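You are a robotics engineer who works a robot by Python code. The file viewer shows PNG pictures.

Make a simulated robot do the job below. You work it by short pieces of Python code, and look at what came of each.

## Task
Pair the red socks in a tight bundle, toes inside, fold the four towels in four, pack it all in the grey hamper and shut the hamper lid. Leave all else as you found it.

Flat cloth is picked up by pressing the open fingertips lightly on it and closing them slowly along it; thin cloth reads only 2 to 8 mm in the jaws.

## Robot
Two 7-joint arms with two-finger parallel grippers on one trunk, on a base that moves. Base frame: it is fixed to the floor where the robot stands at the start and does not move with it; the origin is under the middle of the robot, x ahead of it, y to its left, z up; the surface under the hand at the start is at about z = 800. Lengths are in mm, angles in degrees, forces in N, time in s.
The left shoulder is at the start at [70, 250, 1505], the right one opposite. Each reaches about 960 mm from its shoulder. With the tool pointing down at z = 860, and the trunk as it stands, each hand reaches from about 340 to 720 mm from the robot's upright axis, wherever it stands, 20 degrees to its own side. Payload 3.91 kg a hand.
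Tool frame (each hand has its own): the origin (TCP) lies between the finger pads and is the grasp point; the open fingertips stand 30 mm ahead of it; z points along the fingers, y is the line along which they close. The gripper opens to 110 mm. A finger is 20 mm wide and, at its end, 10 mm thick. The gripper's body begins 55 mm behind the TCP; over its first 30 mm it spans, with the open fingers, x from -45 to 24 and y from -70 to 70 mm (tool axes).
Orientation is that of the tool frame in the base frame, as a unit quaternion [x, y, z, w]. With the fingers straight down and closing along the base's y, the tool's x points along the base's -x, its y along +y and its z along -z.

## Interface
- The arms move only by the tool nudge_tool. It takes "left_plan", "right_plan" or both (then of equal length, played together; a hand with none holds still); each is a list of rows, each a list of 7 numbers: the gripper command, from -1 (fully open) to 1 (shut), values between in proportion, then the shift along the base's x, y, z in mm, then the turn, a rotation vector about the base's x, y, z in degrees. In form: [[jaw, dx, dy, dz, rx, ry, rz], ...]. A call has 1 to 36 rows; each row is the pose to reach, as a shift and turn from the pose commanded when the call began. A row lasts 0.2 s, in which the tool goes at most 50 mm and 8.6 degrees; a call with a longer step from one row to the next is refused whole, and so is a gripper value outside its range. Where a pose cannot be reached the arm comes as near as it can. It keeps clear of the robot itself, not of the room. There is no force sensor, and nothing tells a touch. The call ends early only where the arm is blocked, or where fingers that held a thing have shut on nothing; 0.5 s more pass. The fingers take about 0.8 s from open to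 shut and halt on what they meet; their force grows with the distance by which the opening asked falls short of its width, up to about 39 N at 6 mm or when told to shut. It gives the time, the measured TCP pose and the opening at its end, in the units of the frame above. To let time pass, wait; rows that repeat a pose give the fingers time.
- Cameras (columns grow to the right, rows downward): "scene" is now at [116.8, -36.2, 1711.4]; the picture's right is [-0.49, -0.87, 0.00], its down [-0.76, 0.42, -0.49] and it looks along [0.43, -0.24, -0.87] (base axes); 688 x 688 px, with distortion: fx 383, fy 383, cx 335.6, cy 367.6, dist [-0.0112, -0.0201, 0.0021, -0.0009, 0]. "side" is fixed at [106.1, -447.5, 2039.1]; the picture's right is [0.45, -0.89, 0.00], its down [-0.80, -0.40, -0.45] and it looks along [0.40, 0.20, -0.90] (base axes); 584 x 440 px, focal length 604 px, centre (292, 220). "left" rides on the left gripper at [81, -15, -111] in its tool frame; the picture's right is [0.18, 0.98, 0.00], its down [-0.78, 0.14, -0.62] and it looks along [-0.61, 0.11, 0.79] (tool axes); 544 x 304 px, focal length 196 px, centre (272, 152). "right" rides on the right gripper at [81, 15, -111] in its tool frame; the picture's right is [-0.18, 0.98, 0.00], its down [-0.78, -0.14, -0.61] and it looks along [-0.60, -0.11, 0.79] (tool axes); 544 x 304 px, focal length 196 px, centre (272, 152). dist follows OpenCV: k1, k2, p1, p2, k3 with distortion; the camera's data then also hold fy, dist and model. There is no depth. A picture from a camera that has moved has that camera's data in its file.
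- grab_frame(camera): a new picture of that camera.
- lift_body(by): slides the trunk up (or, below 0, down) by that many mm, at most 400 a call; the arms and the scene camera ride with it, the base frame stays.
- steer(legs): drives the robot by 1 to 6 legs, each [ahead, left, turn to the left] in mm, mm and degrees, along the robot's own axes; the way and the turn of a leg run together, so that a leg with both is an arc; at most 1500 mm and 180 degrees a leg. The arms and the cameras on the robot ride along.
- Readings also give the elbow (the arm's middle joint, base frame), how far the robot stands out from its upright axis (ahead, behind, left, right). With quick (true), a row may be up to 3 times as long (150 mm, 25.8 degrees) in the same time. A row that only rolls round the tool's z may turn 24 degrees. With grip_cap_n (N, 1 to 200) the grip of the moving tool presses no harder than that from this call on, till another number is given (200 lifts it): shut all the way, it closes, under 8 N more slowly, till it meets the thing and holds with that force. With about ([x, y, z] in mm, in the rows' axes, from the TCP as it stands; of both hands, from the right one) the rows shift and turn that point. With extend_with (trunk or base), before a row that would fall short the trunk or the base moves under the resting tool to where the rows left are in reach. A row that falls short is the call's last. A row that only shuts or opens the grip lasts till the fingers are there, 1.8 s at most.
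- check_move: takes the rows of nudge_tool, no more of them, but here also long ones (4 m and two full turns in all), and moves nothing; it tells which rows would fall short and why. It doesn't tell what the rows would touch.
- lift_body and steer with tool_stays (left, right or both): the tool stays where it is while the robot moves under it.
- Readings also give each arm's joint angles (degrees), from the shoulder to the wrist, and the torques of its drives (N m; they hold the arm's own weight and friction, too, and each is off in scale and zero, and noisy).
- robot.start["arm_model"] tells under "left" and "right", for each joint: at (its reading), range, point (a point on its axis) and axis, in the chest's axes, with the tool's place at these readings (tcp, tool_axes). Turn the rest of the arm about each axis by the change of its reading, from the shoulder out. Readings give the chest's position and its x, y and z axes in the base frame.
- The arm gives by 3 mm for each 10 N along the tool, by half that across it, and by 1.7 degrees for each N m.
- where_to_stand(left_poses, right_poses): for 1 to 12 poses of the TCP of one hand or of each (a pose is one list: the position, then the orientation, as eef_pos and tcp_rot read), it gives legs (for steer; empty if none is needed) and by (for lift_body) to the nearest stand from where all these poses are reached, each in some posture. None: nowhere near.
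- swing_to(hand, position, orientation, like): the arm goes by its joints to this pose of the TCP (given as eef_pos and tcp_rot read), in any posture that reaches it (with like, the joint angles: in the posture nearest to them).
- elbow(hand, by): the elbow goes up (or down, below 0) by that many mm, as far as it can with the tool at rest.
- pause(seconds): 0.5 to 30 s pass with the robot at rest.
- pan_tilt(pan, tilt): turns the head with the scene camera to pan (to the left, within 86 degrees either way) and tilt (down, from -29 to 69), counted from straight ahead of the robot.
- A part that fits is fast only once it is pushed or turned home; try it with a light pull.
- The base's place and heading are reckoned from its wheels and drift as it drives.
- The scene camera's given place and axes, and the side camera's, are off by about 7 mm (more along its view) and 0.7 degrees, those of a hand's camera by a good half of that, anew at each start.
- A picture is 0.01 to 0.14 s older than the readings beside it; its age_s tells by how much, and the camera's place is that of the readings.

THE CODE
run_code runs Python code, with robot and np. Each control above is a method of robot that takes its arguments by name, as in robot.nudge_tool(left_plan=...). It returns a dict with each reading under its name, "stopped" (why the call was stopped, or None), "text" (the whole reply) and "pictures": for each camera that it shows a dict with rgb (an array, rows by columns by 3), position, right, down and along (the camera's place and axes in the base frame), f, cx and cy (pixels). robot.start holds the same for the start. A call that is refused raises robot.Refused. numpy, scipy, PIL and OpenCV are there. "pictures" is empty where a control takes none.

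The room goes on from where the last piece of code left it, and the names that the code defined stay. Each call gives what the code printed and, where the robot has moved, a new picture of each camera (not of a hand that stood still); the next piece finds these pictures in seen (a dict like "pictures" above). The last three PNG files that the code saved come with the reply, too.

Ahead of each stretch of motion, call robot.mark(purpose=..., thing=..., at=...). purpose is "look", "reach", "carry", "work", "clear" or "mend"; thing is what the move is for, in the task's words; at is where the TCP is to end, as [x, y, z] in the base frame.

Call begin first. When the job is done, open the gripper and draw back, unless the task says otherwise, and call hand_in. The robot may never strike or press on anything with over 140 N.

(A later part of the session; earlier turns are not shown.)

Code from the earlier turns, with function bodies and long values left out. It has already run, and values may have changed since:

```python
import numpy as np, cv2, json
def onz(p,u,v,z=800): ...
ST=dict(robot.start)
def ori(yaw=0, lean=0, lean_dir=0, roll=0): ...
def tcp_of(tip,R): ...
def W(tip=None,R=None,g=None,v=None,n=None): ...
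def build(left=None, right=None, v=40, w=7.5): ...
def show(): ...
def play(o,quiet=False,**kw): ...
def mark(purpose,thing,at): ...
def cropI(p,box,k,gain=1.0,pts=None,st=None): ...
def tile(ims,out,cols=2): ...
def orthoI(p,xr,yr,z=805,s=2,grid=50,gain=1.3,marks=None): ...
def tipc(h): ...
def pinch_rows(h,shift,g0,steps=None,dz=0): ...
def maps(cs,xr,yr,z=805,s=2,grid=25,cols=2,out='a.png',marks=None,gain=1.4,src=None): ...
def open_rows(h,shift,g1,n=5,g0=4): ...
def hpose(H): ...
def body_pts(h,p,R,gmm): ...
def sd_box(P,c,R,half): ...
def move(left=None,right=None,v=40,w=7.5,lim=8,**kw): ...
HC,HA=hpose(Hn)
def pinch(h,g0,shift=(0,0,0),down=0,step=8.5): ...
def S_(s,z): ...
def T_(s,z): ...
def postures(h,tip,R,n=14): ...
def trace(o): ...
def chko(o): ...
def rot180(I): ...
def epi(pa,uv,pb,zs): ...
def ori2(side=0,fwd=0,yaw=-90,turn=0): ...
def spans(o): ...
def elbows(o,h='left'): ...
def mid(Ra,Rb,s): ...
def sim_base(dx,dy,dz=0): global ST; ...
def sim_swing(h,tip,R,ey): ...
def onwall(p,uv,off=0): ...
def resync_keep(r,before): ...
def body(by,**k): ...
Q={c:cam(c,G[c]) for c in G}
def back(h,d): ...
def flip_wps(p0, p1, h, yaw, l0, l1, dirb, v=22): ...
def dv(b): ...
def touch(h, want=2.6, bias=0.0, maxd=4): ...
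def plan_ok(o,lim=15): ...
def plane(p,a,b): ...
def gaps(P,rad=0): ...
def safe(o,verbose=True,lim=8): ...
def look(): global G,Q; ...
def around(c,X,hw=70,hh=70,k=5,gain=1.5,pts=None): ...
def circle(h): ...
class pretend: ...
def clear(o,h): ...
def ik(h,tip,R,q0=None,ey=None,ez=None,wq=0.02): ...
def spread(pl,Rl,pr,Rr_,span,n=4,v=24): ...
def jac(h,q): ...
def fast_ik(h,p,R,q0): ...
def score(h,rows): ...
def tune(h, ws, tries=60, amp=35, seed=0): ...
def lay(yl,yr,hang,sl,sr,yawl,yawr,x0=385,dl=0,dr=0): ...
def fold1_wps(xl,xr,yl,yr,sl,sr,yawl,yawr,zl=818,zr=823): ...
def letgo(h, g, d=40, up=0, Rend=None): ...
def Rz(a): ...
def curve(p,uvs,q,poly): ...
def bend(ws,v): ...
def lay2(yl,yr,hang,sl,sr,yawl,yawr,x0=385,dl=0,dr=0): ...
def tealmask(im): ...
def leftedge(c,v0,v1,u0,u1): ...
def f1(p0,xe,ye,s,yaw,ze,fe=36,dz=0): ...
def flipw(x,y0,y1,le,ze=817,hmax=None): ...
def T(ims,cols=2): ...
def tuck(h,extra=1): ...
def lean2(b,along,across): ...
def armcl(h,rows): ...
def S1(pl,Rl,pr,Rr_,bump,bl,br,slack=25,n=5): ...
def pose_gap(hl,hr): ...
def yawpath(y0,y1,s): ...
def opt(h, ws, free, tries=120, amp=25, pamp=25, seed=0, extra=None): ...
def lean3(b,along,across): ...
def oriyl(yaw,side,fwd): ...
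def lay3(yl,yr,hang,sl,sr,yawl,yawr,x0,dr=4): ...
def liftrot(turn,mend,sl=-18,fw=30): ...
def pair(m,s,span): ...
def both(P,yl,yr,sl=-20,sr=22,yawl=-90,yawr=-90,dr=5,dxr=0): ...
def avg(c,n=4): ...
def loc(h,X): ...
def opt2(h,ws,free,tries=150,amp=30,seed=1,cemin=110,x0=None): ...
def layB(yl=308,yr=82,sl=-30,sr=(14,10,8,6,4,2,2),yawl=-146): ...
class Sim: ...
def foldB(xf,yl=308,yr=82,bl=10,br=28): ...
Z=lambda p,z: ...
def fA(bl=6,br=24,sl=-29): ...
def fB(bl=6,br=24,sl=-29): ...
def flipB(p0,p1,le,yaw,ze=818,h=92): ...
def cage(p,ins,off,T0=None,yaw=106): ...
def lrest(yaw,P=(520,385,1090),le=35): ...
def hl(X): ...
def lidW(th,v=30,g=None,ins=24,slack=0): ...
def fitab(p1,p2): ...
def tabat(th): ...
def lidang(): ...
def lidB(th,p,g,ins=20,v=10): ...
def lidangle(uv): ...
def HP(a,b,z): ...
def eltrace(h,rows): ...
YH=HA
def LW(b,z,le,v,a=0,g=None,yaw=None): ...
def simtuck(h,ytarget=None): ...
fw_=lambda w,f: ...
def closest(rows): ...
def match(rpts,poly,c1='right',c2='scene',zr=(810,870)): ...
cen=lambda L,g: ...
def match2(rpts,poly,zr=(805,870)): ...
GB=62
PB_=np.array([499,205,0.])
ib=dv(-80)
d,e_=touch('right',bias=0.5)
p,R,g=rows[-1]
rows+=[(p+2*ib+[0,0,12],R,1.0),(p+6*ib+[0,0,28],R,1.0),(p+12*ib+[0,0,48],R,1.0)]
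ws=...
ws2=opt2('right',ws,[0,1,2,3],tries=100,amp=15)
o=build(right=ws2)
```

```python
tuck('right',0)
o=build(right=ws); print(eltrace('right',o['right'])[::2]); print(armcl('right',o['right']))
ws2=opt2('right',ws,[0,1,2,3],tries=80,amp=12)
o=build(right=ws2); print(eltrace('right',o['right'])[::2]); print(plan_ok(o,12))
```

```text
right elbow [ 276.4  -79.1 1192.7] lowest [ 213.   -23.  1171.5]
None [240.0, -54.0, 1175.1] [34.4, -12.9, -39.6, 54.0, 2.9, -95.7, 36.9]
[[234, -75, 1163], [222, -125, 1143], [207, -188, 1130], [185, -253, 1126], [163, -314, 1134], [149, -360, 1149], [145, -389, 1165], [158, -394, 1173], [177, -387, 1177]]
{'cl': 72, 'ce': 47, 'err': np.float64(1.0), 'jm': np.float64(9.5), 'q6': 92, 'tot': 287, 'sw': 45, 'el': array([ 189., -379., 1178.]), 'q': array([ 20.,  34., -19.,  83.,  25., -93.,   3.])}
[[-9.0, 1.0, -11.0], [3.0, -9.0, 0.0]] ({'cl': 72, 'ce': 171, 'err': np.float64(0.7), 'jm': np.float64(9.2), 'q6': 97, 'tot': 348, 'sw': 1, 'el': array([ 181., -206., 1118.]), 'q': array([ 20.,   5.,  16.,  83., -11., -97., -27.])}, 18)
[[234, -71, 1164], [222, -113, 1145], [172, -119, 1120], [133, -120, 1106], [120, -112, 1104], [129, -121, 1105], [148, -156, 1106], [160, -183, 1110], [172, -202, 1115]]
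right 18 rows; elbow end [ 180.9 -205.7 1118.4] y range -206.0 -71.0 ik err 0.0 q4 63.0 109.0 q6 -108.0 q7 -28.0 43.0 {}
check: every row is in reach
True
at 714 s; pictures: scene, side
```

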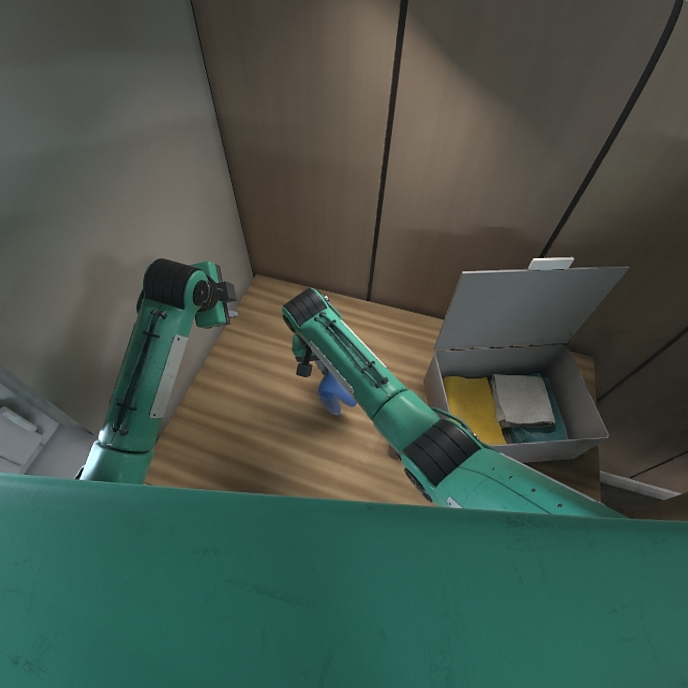

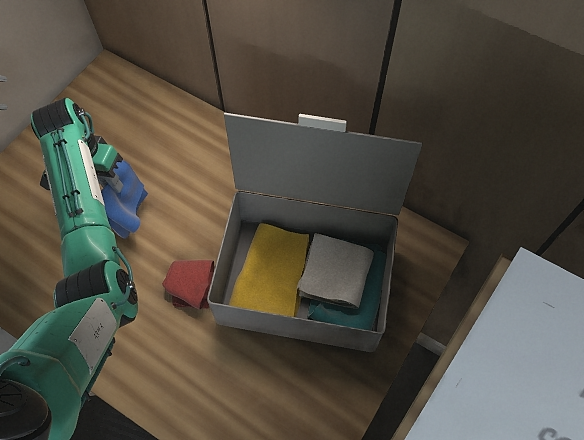

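```python
o=build(right=ws2[:-1]+[fw_(LW(-50,980,-12,18,a=12),2)]); k=10
play({'right':o['right'][:k]},quiet=True); print(ST['right_elbow'],eltrace('right',o['right'][k:])[::2])
rest={'right':o['right'][k:]}
if safe(rest,lim=12): play(rest)
look()
tile([cropI(avg('side',4),(265,195,395,325),5,2.0),cropI(avg('scene',4),(475,345,575,445),6,2.0),cropI(avg('right',3),(140,0,420,210),3,1.8)],'w12.png',3)
```

```text
[181.9, -313.0, 1140.0] [[189, -362, 1167], [181, -394, 1182], [177, -407, 1189], [192, -400, 1193]]
right 7 rows; elbow end [ 192.4 -400.5 1193. ] y range -409.0 -362.0 ik err 0.0 q4 85.0 108.0 q6 -107.0 q7 7.0 29.0 {'elbow-easel': (36, 5)}
rows 7 t 720.2 wall 4
left tip [ 520.3  385.4 1090.7] err [0.3 0.2 0.7] w 41.9 elb [56.9, 418.1, 1115.1] q [14.4, 14.2, -9.6, 107.1, 14.0, -83.4, -63.8]
right tip [ 556.9 -304.8  980.8] err [0.3 0.8 0.8] w 15.5 elb [181.8, -383.1, 1173.9] q [19.1, 33.5, -17.5, 86.6, 24.6, -94.8, 3.4]
at 721 s; pictures: scene, right, side
```

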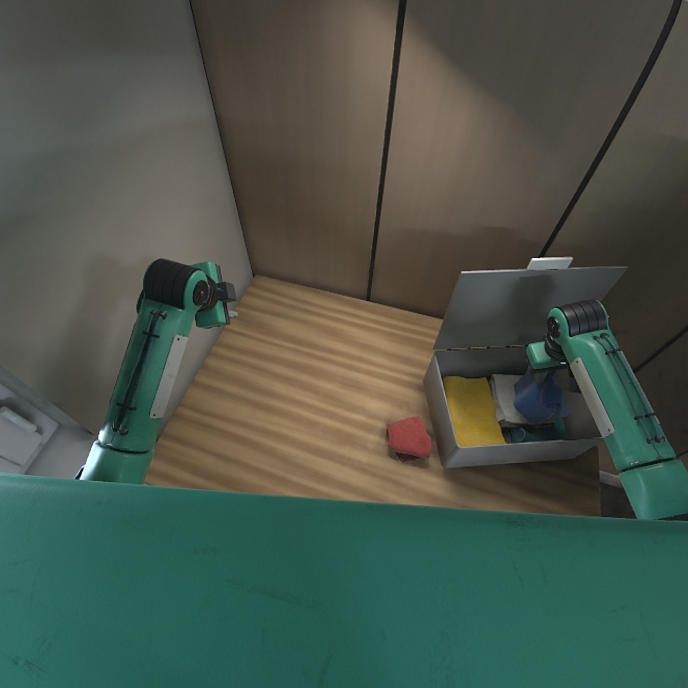

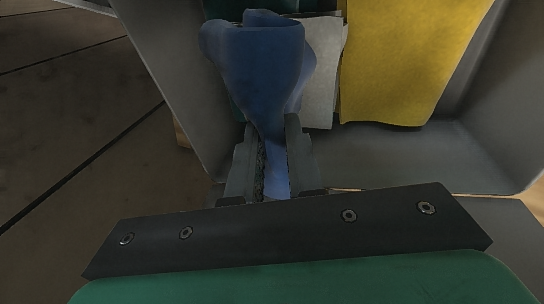

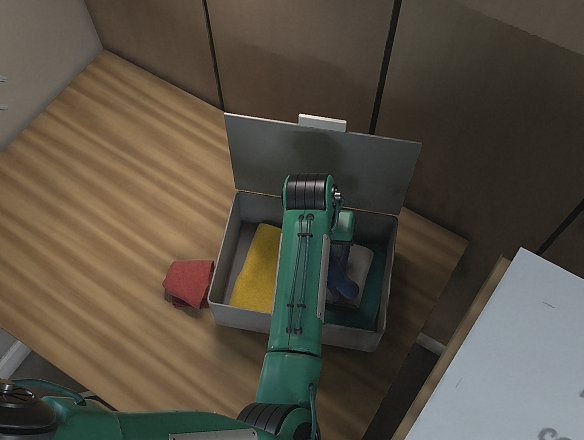

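View /workdir/runs/start0/w12.png

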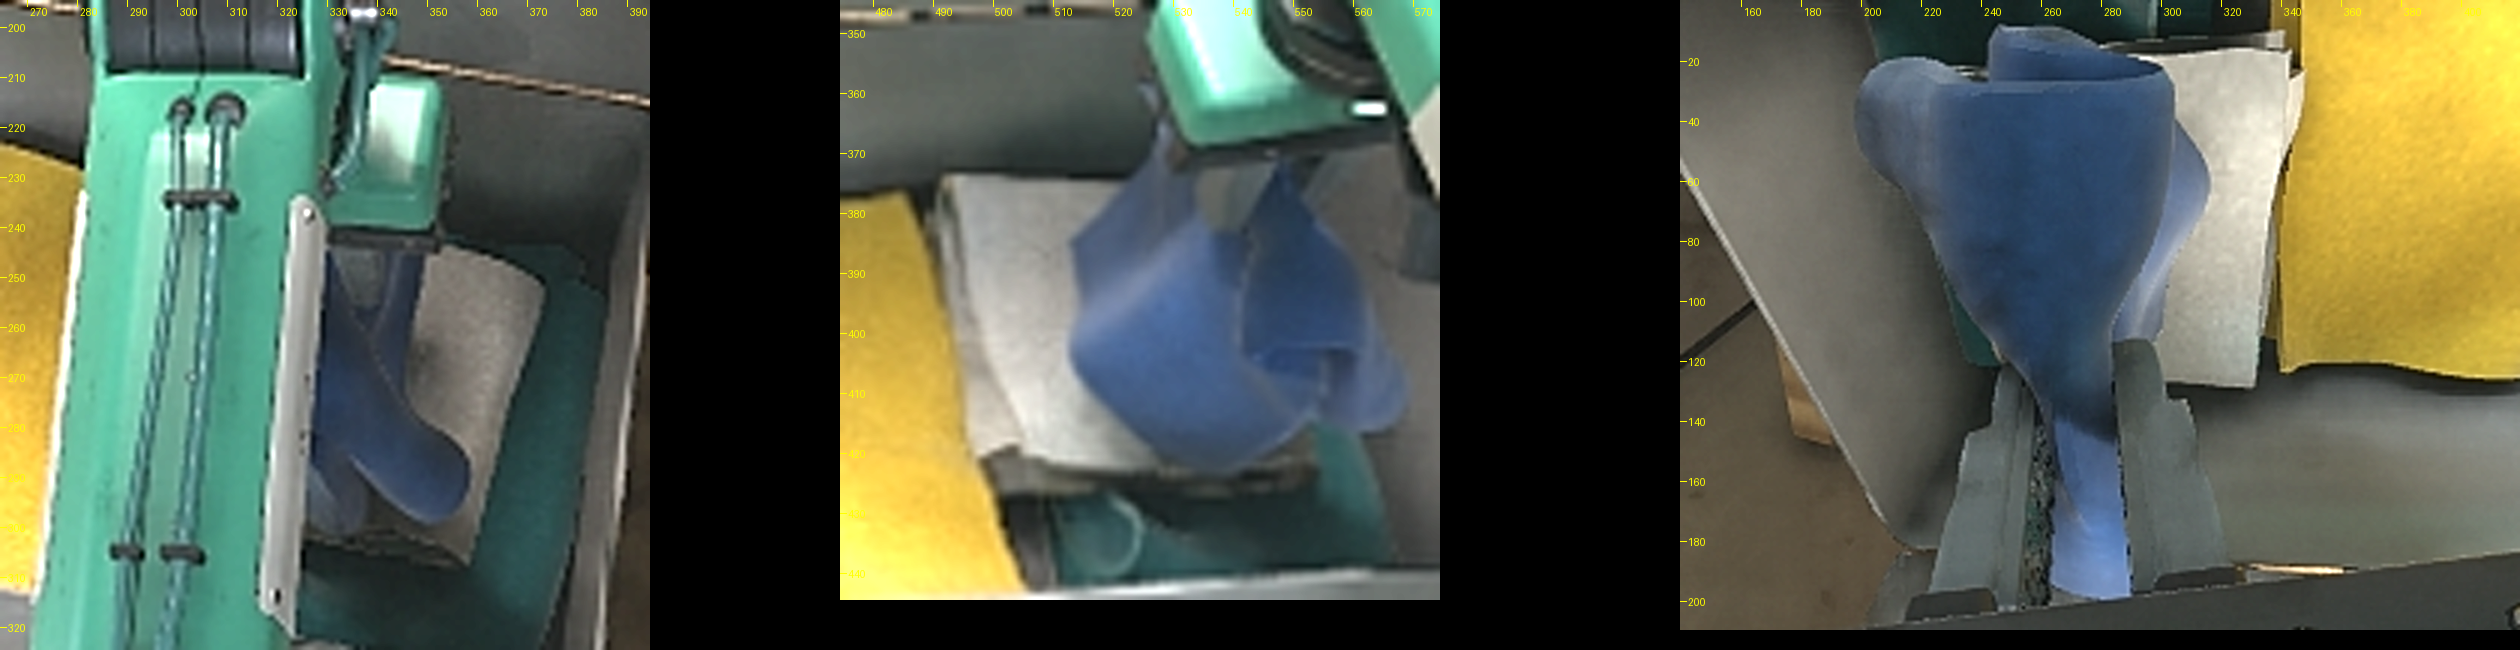

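```python
o=build(right=[LW(-56,960,-14,14,a=14),LW(-32,942,-18,16,a=14),LW(4,926,-18,20,a=14),LW(44,904,-10,22,a=14),LW(76,878,5,20,a=14)]); print(eltrace('right',o['right'])[::2]); print(closest(o['right'])[-3:])
if plan_ok(o,8): play(o)
look()
tile([cropI(avg('side',4),(225,195,385,325),5,2.0),cropI(avg('scene',4),(440,355,560,445),6,2.0),cropI(avg('right',3),(140,0,420,210),3,1.8)],'w13.png',2)
```

```text
[[190, -376, 1175], [190, -363, 1167], [188, -345, 1157], [184, -329, 1147], [178, -316, 1140]]
[(4, 24, 34, 69), (4, 24, 42, 86), (4, 24, 49, 93)]
right 10 rows; elbow end [ 176.7 -309.9 1137. ] y range -375.0 -310.0 ik err 0.0 q4 75.0 82.0 q6 -93.0 q7 2.0 9.0 {'hand-hamper': (29, 9)}
check: every row is in reach
rows 10 t 723.6 wall 9
left tip [ 520.2  385.6 1090.5] err [0.2 0.4 0.5] w 41.9 elb [56.9, 418.1, 1115.1] q [14.4, 14.2, -9.6, 107.1, 14.0, -83.4, -63.8]
right tip [ 524.1 -183.6  878.6] err [0.2 0.5 0.6] w 15.2 elb [174.2, -313.1, 1136.0] q [17.4, 22.2, -18.3, 76.0, 30.4, -86.7, 2.4]
at 724 s; pictures: scene, right, side, w13.png
```

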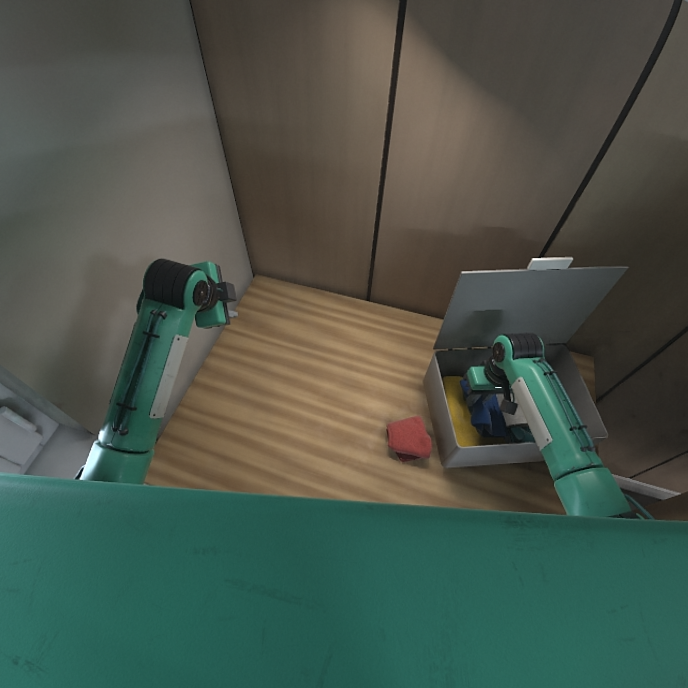

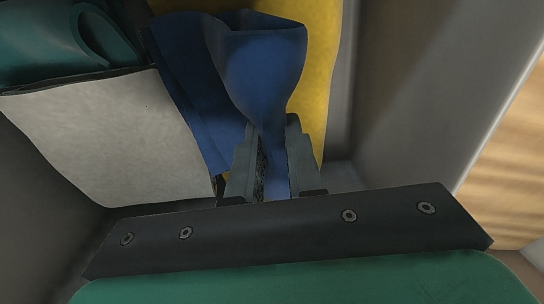

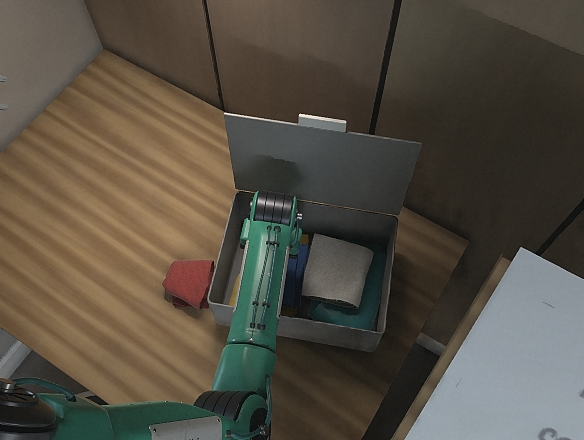

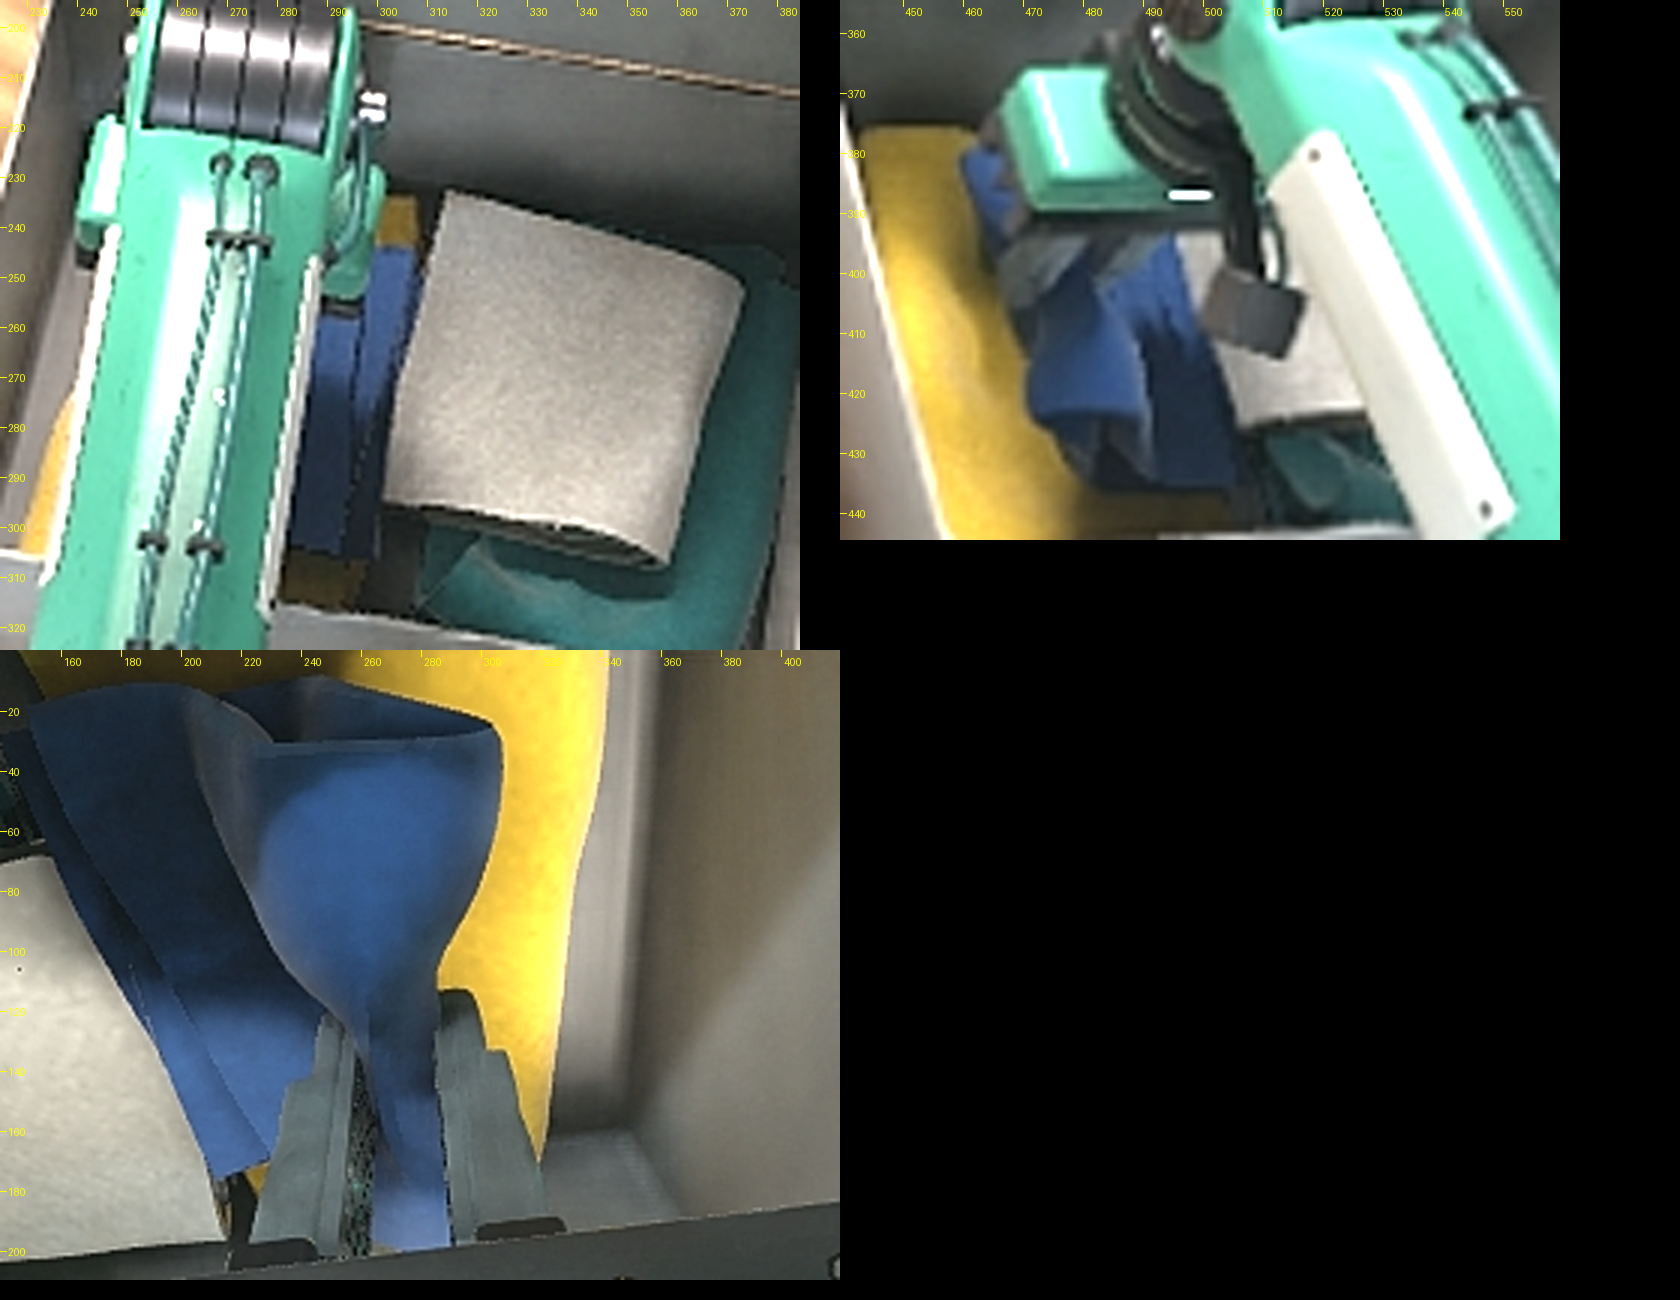

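View /workdir/runs/start0/w13.png

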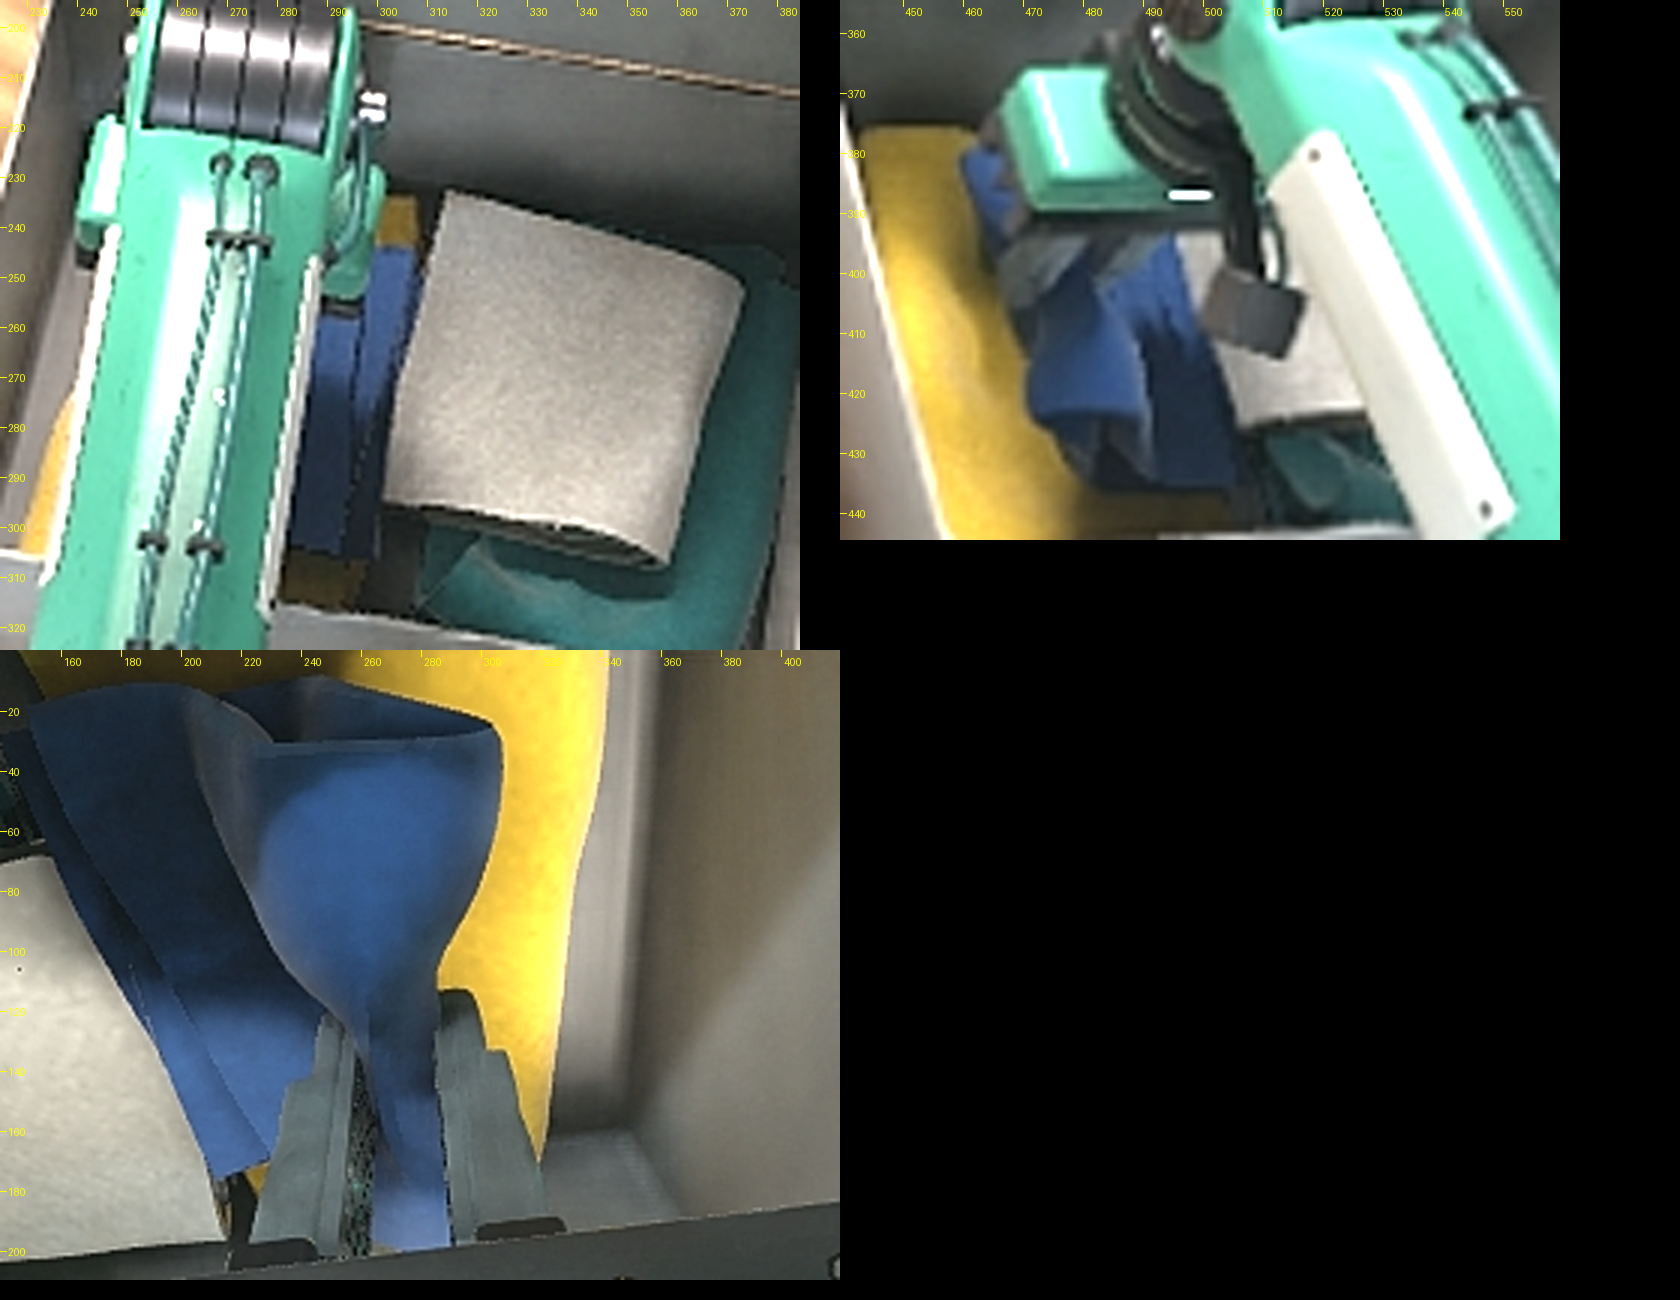

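```python
o=build(right=[LW(92,858,17,14,a=14),LW(101,840,27,10,a=14),dict(LW(114,847,27,10,a=14,g=44),n=4),LW(102,888,24,16,a=14),LW(88,948,16,26,a=10)]); print(closest(o['right']))
mark('clear','blue towel: let go in the hamper',o['right'][-1][0])
if plan_ok(o,5): play(o)
look()
tile([cropI(avg('scene',4),(440,355,560,445),6,2.0),cropI(avg('right',4),(130,0,370,180),4,2.0)],'w14.png',2)
```

```text
[(-10, 59, -10, 97), (-10, 59, -18, 105), (-10, 59, -32, 139), (-91, 59, -36, 134), (-91, 59, -31, 138), (-91, 59, -27, 142), (-91, 59, -24, 137), (-91, 59, -23, 142), (-10, 59, -24, 140), (-10, 60, -15, 134), (-11, 58, -7, 130), (2, 22, 47, 125), (0, 20, 57, 109)]
right 13 rows; elbow end [ 174.7 -323.2 1141.3] y range -323.0 -287.0 ik err 0.0 q4 59.0 82.0 q6 -95.0 q7 -14.0 1.0 {'hand-hamper': (17, 7)}
check: every row is in reach
rows 13 t 726.7 wall 14
left tip [ 519.8  385.6 1090.7] err [-0.2  0.4  0.7] w 41.9 elb [56.9, 418.1, 1115.1] q [14.5, 14.2, -9.6, 107.1, 14.0, -83.4, -63.8]
right tip [ 516.3 -173.4  949. ] err [-0.5  0.1  1.1] w 44.6 elb [172.1, -329.2, 1142.1] q [17.0, 24.4, -12.4, 83.8, 42.6, -95.3, 2.3]
at 727 s; pictures: scene, right, side, w14.png
```

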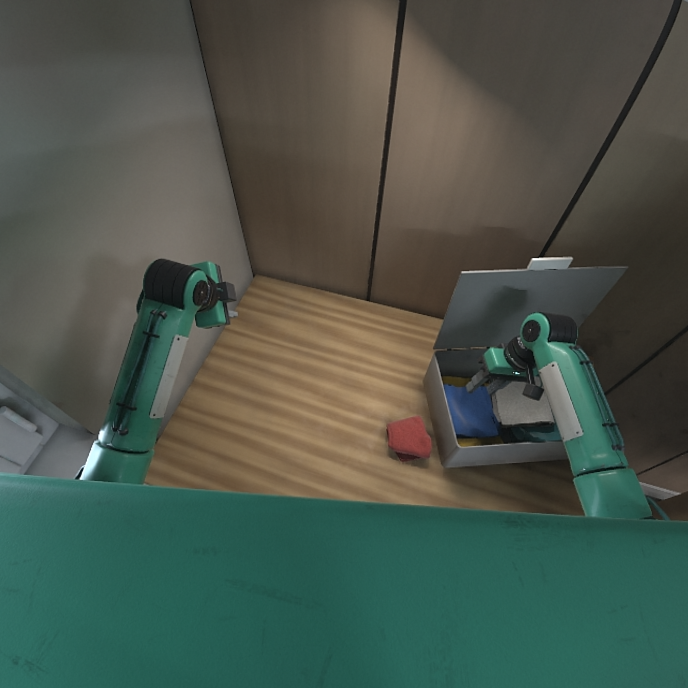

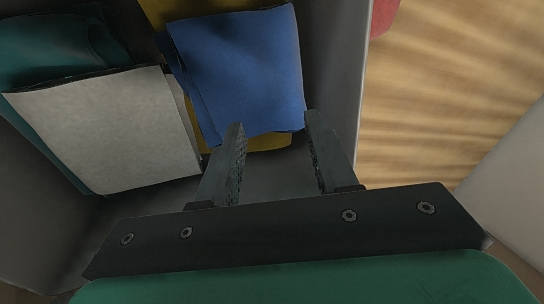

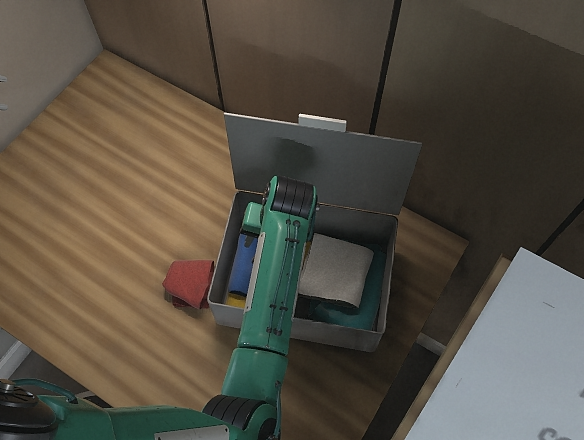

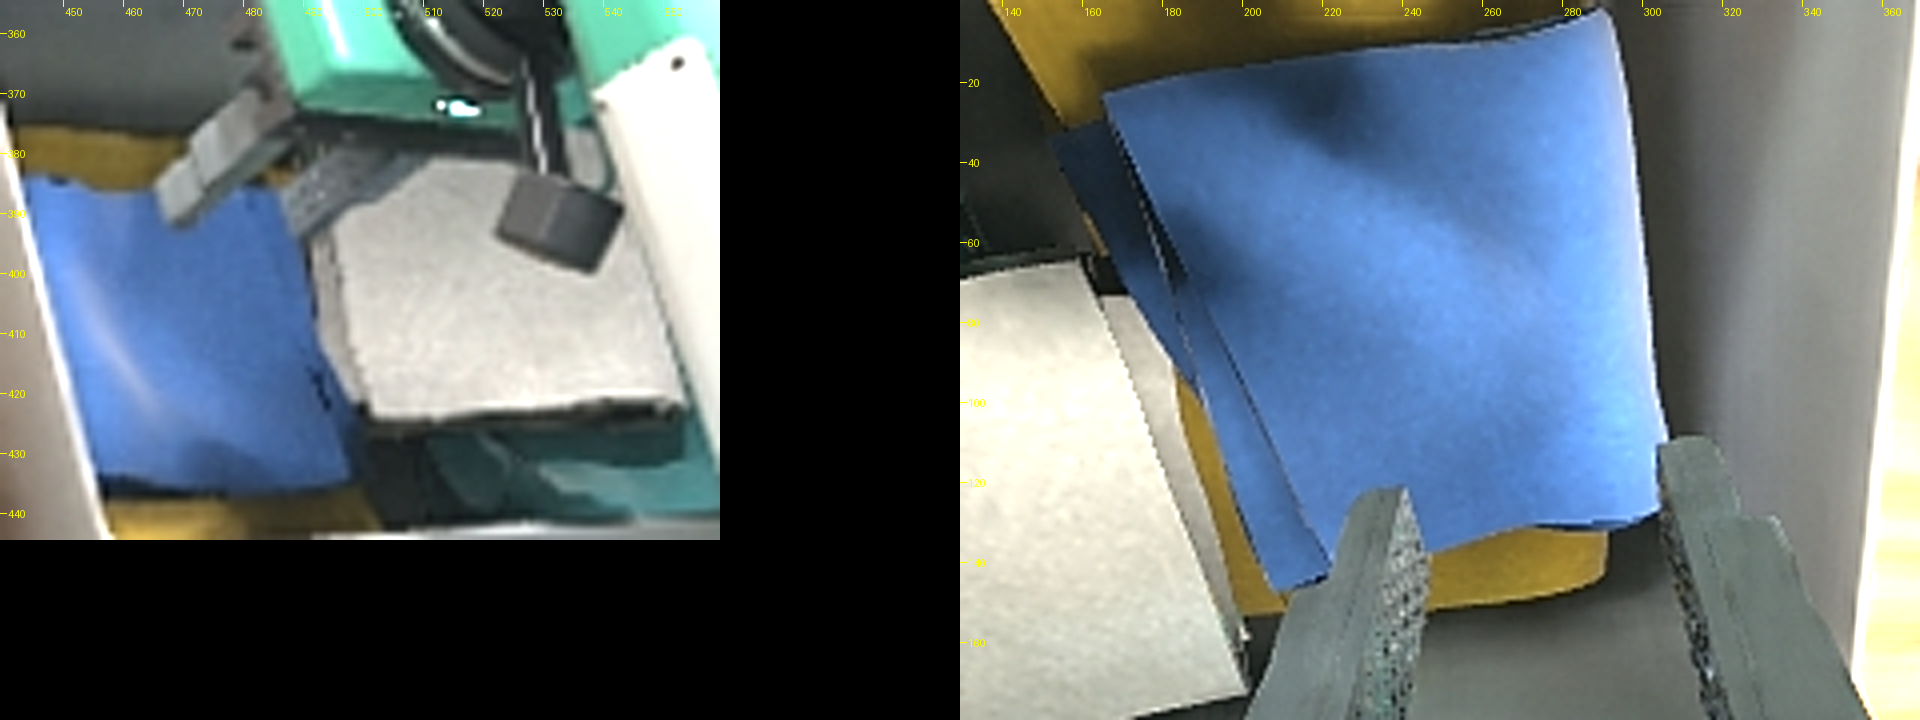

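```python
print(hl(onz(Q['right'],208,147,838)),hl(onz(Q['right'],223,143,845)))
X=np.array([420,-45,820.])
tile([cropI(avg('side',8),(150,245,230,325),9,1.6),cropI(avg('scene',8),(378,405,442,470),11,1.6),cropI(avg('left',8),(30,150,130,225),8,2.2),orthoI(Q['side'],(330,510),(-130,40),830,4,20,1.5)],'w15.png',2)
```

```text
[ 75.3  12.3 838. ] [ 71.9  34.1 845. ]
at 727 s; pictures: w15.png
```

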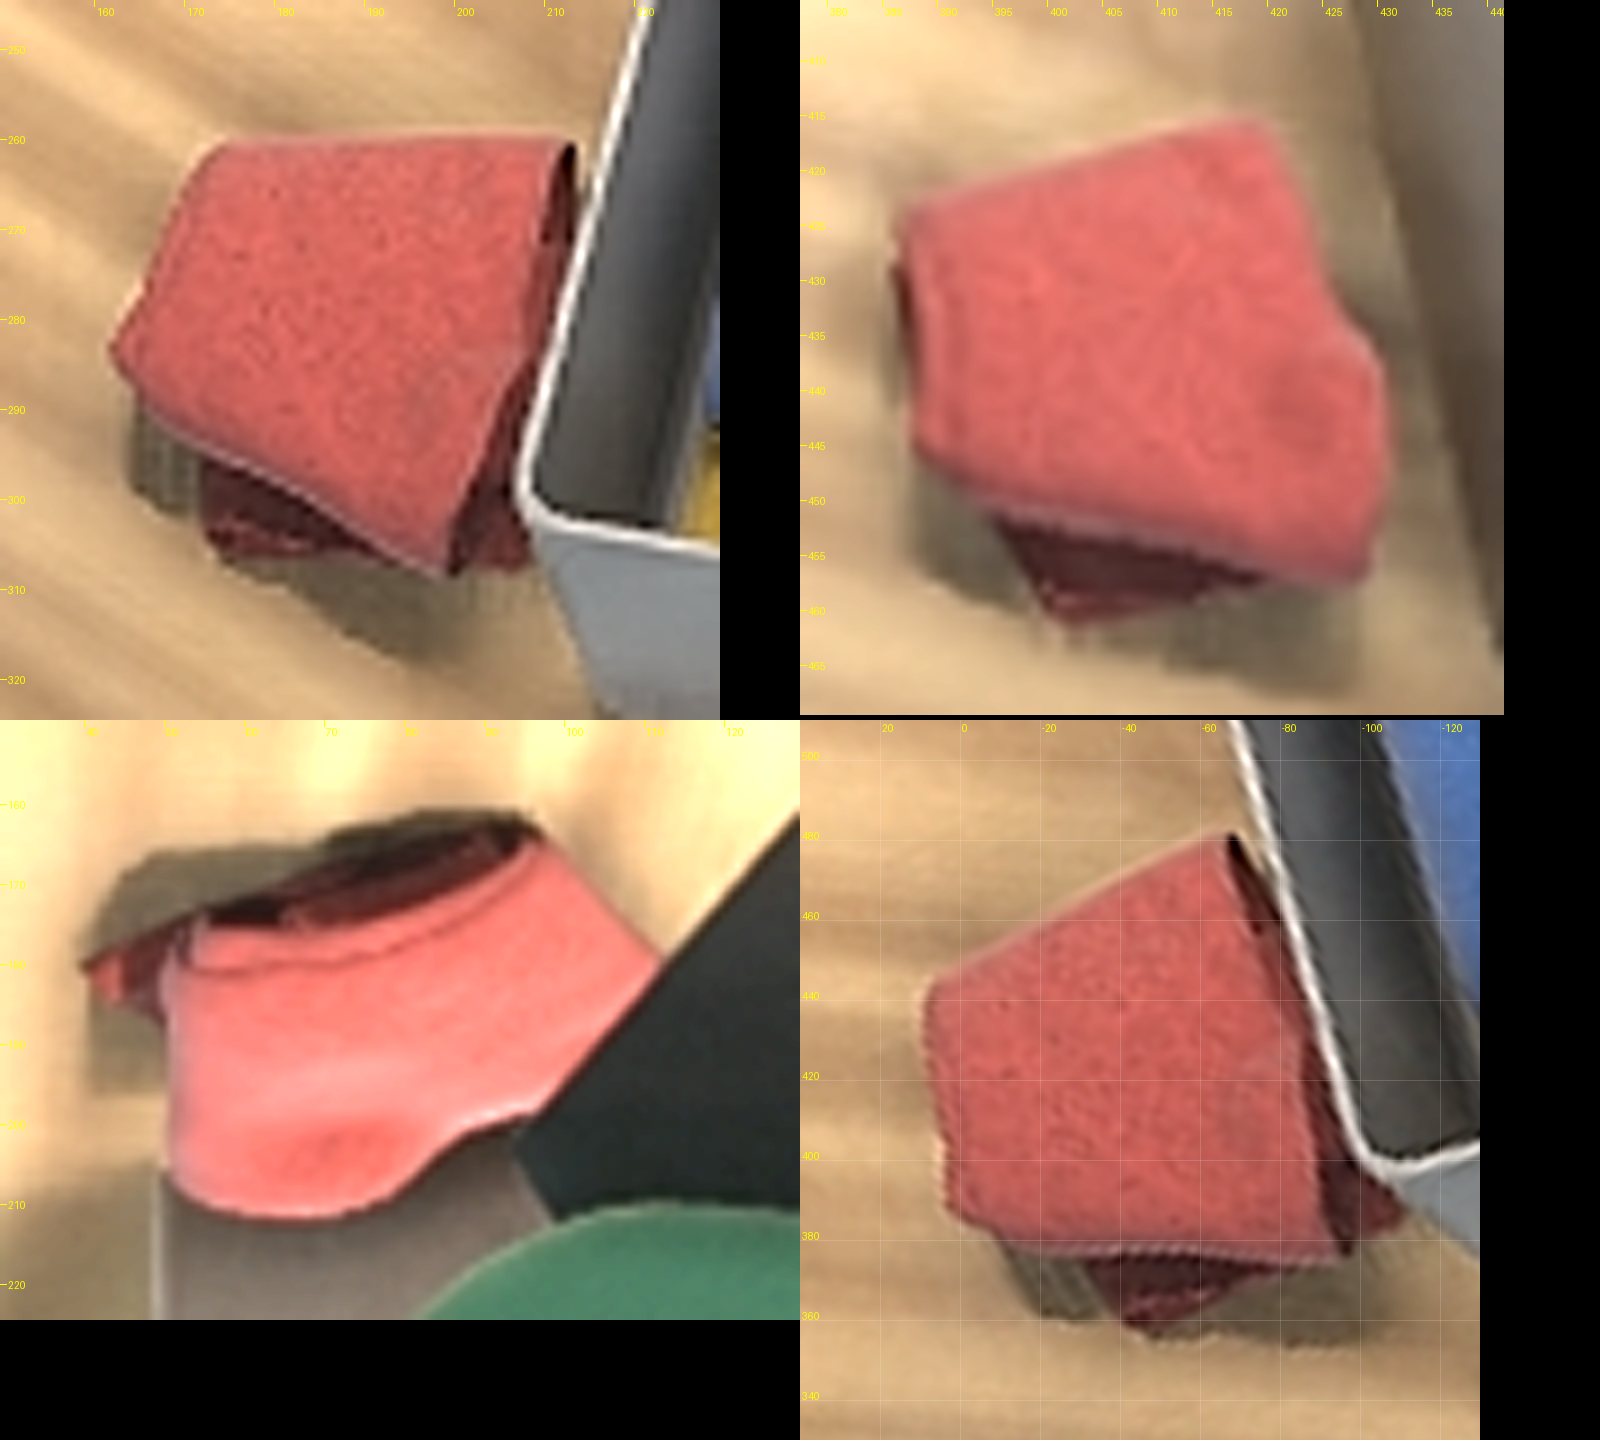

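```python
PS=np.array([442,-36,0.]); RS=ori(-66,20,204); GS=66
ws=[W(HP(0,120,1000),ori(-5,10,70),g=GS,v=30),W([470,-70,1005],ori(-32,4,100),v=30),W([450,-34,945],ori(-54,12,195),v=30),W(Z(PS,878),RS,v=22)]
o=build(right=ws); print(eltrace('right',o['right'])[::2])
mark('reach','red sock bundle: to pack it',tcp_of(Z(PS,815),RS))
ok=plan_ok(o,12)
with Sim() as s:
    s.run(o); o2=build(right=[W(Z(PS,812),v=18)]); print(safe(o2)); s.run(o2)
if ok: play(o)
look()
tile([cropI(avg('right',6),(150,0,400,200),4,1.5),orthoI(Q['right'],(350,520),(-120,50),820,4,20,1.4)],'w16.png',2)
```

```text
[[165, -324, 1138], [150, -307, 1126], [150, -272, 1116], [173, -281, 1126], [207, -288, 1145], [219, -268, 1146], [220, -245, 1142]]
right 14 rows; elbow end [ 223.1 -231.9 1141.5] y range -324.0 -232.0 ik err 0.0 q4 69.0 100.0 q6 -106.0 q7 11.0 106.0 {'hand-hamper': (37, 13)}
check: every row is in reach
   right 14 {'cl': 37, 'ce': 119, 'err': np.float64(0.1), 'jm': np.float64(12.3), 'q6': 97, 'tot': 267, 'sw': 34, 'el': array([ 223., -232., 1141.]), 'q': array([  27.,   12.,  -41.,   69.,   32., -103.,  106.])}
right 4 rows; elbow end [ 226.3 -208.9 1141. ] y range -228.0 -209.0 ik err 0.0 q4 56.0 67.0 q6 -101.0 q7 102.0 105.0 {'hand-hamper': (24, 3), 'arm-hamper': (33, 3)}
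True
   right 4 {'cl': 24, 'ce': 173, 'err': np.float64(0.5), 'jm': np.float64(3.7), 'q6': 93, 'tot': 33, 'sw': 34, 'el': array([ 226., -209., 1141.]), 'q': array([ 27.,   9., -42.,  56.,  30., -93., 102.])}
rows 14 t 730.9 wall 2
left tip [ 520.   386.1 1090.5] err [0.  1.  0.5] w 41.9 elb [56.9, 418.0, 1113.8] q [14.5, 14.2, -9.6, 107.1, 14.0, -83.5, -63.8]
right tip [442.6 -35.2 878.6] err [0.6 0.9 0.6] w 64.5 elb [165.1, -142.9, 1113.1] q [18.5, -2.7, -13.9, 70.5, 1.0, -109.0, 87.5]
at 731 s; pictures: scene, right, side, w16.png
```

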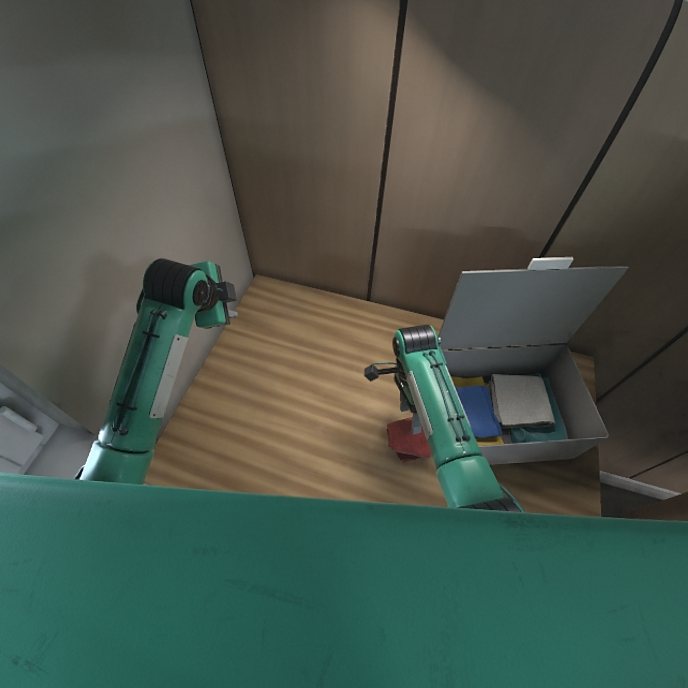

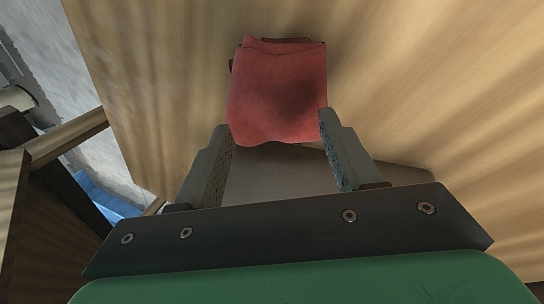

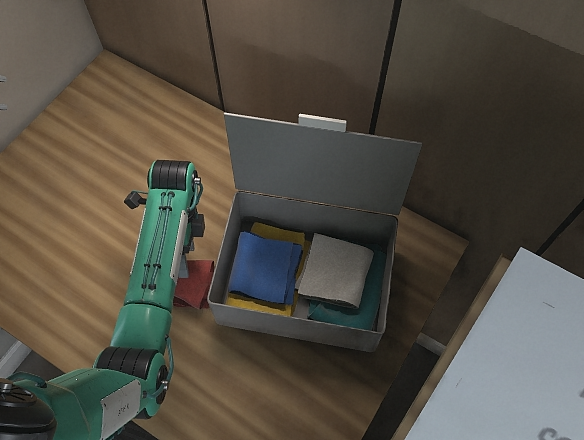

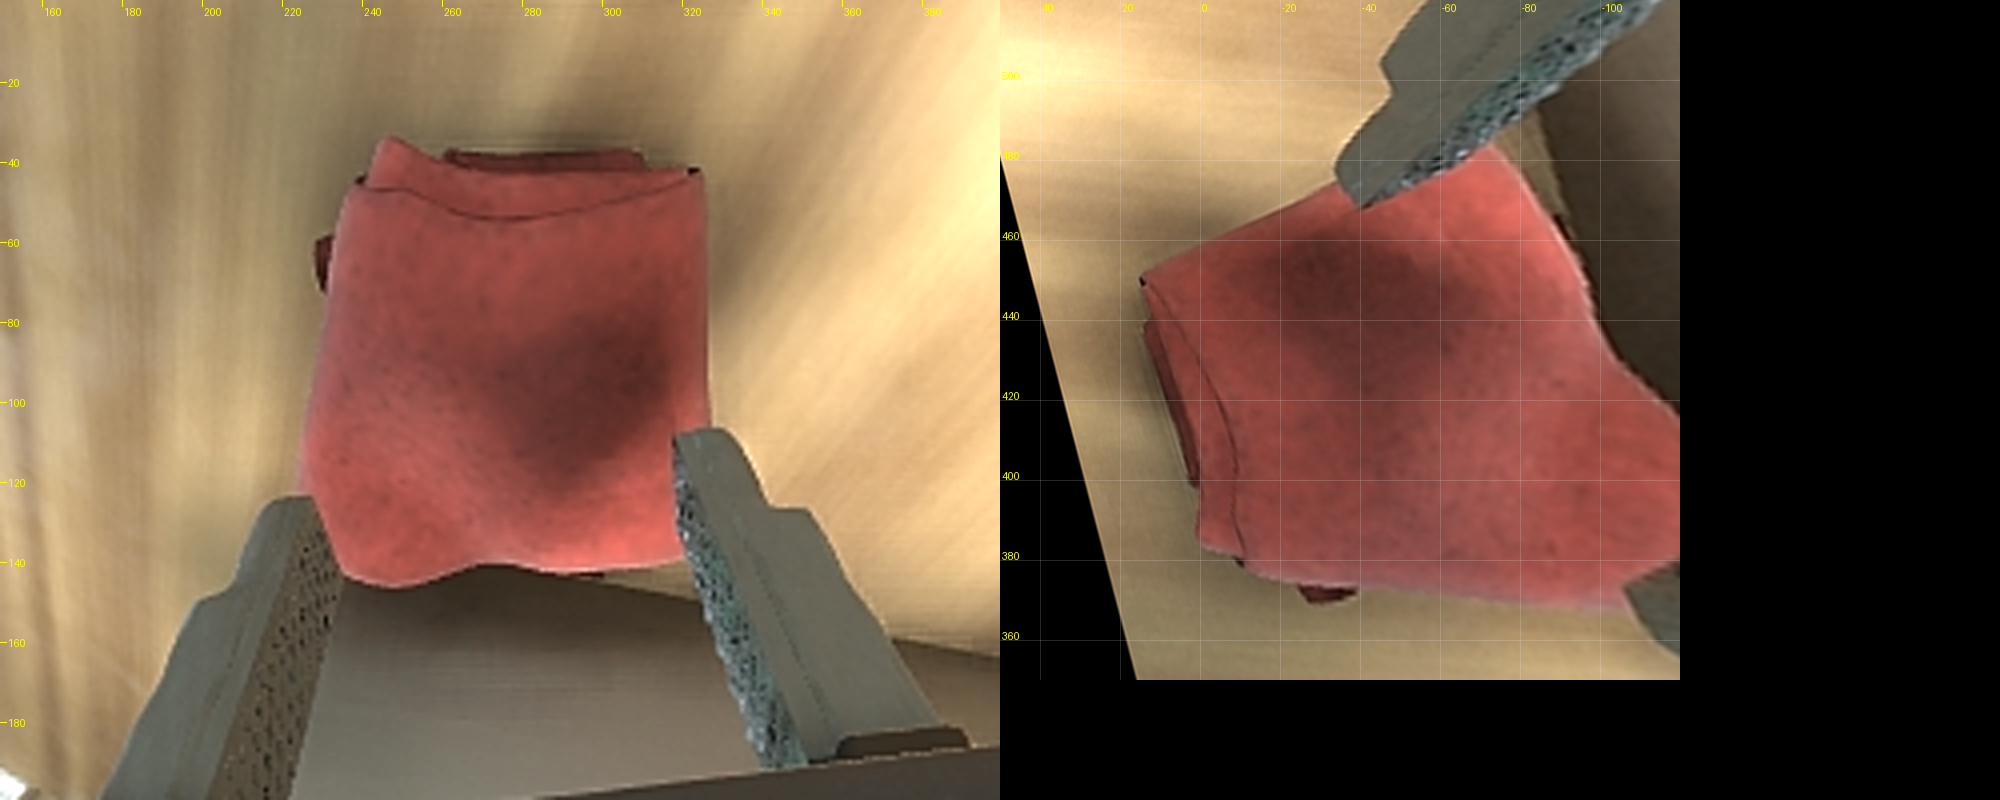

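```python
GS=58; RS=ori(-68,20,202); PS=np.array([467.5,-33,0])+(7-GS/2*np.cos(np.radians(20)))*dv(22); print(PS)
o=build(right=[W(Z(PS+2*dv(22),845),RS,g=GS,v=18),W(Z(PS,826),v=12),W(Z(PS,817),v=7)])
if plan_ok(o,12): play(o)
print(touch('right',bias=0.5)); look()
tile([cropI(avg('right',6),(170,20,380,200),5,1.6),cropI(avg('scene',6),(378,395,445,470),9,1.6)],'w17.png',2)
```

```text
[448.7 -40.6   0. ]
right 5 rows; elbow end [ 183.4 -136.8 1121.3] y range -140.0 -137.0 ik err 0.0 q4 56.0 65.0 q6 -105.0 q7 88.0 89.0 {'hand-hamper': (19, 4), 'hand-lid': (35, 2), 'arm-hamper': (27, 4)}
check: every row is in reach
rows 5 t 732.4 wall 3
left tip [ 520.   386.1 1090.5] err [0.  1.  0.5] w 41.9 elb [56.9, 418.0, 1113.8] q [14.5, 14.2, -9.6, 107.1, 14.0, -83.5, -63.8]
right tip [448.8 -40.3 817.9] err [0.1 0.3 0.9] w 57.7 elb [178.9, -138.1, 1119.0] q [20.7, -3.3, -12.4, 57.7, 0.7, -98.5, 88.4]
(2.1907786235771938, np.float64(0.4092213764228063))
at 733 s; pictures: scene, right, side
```

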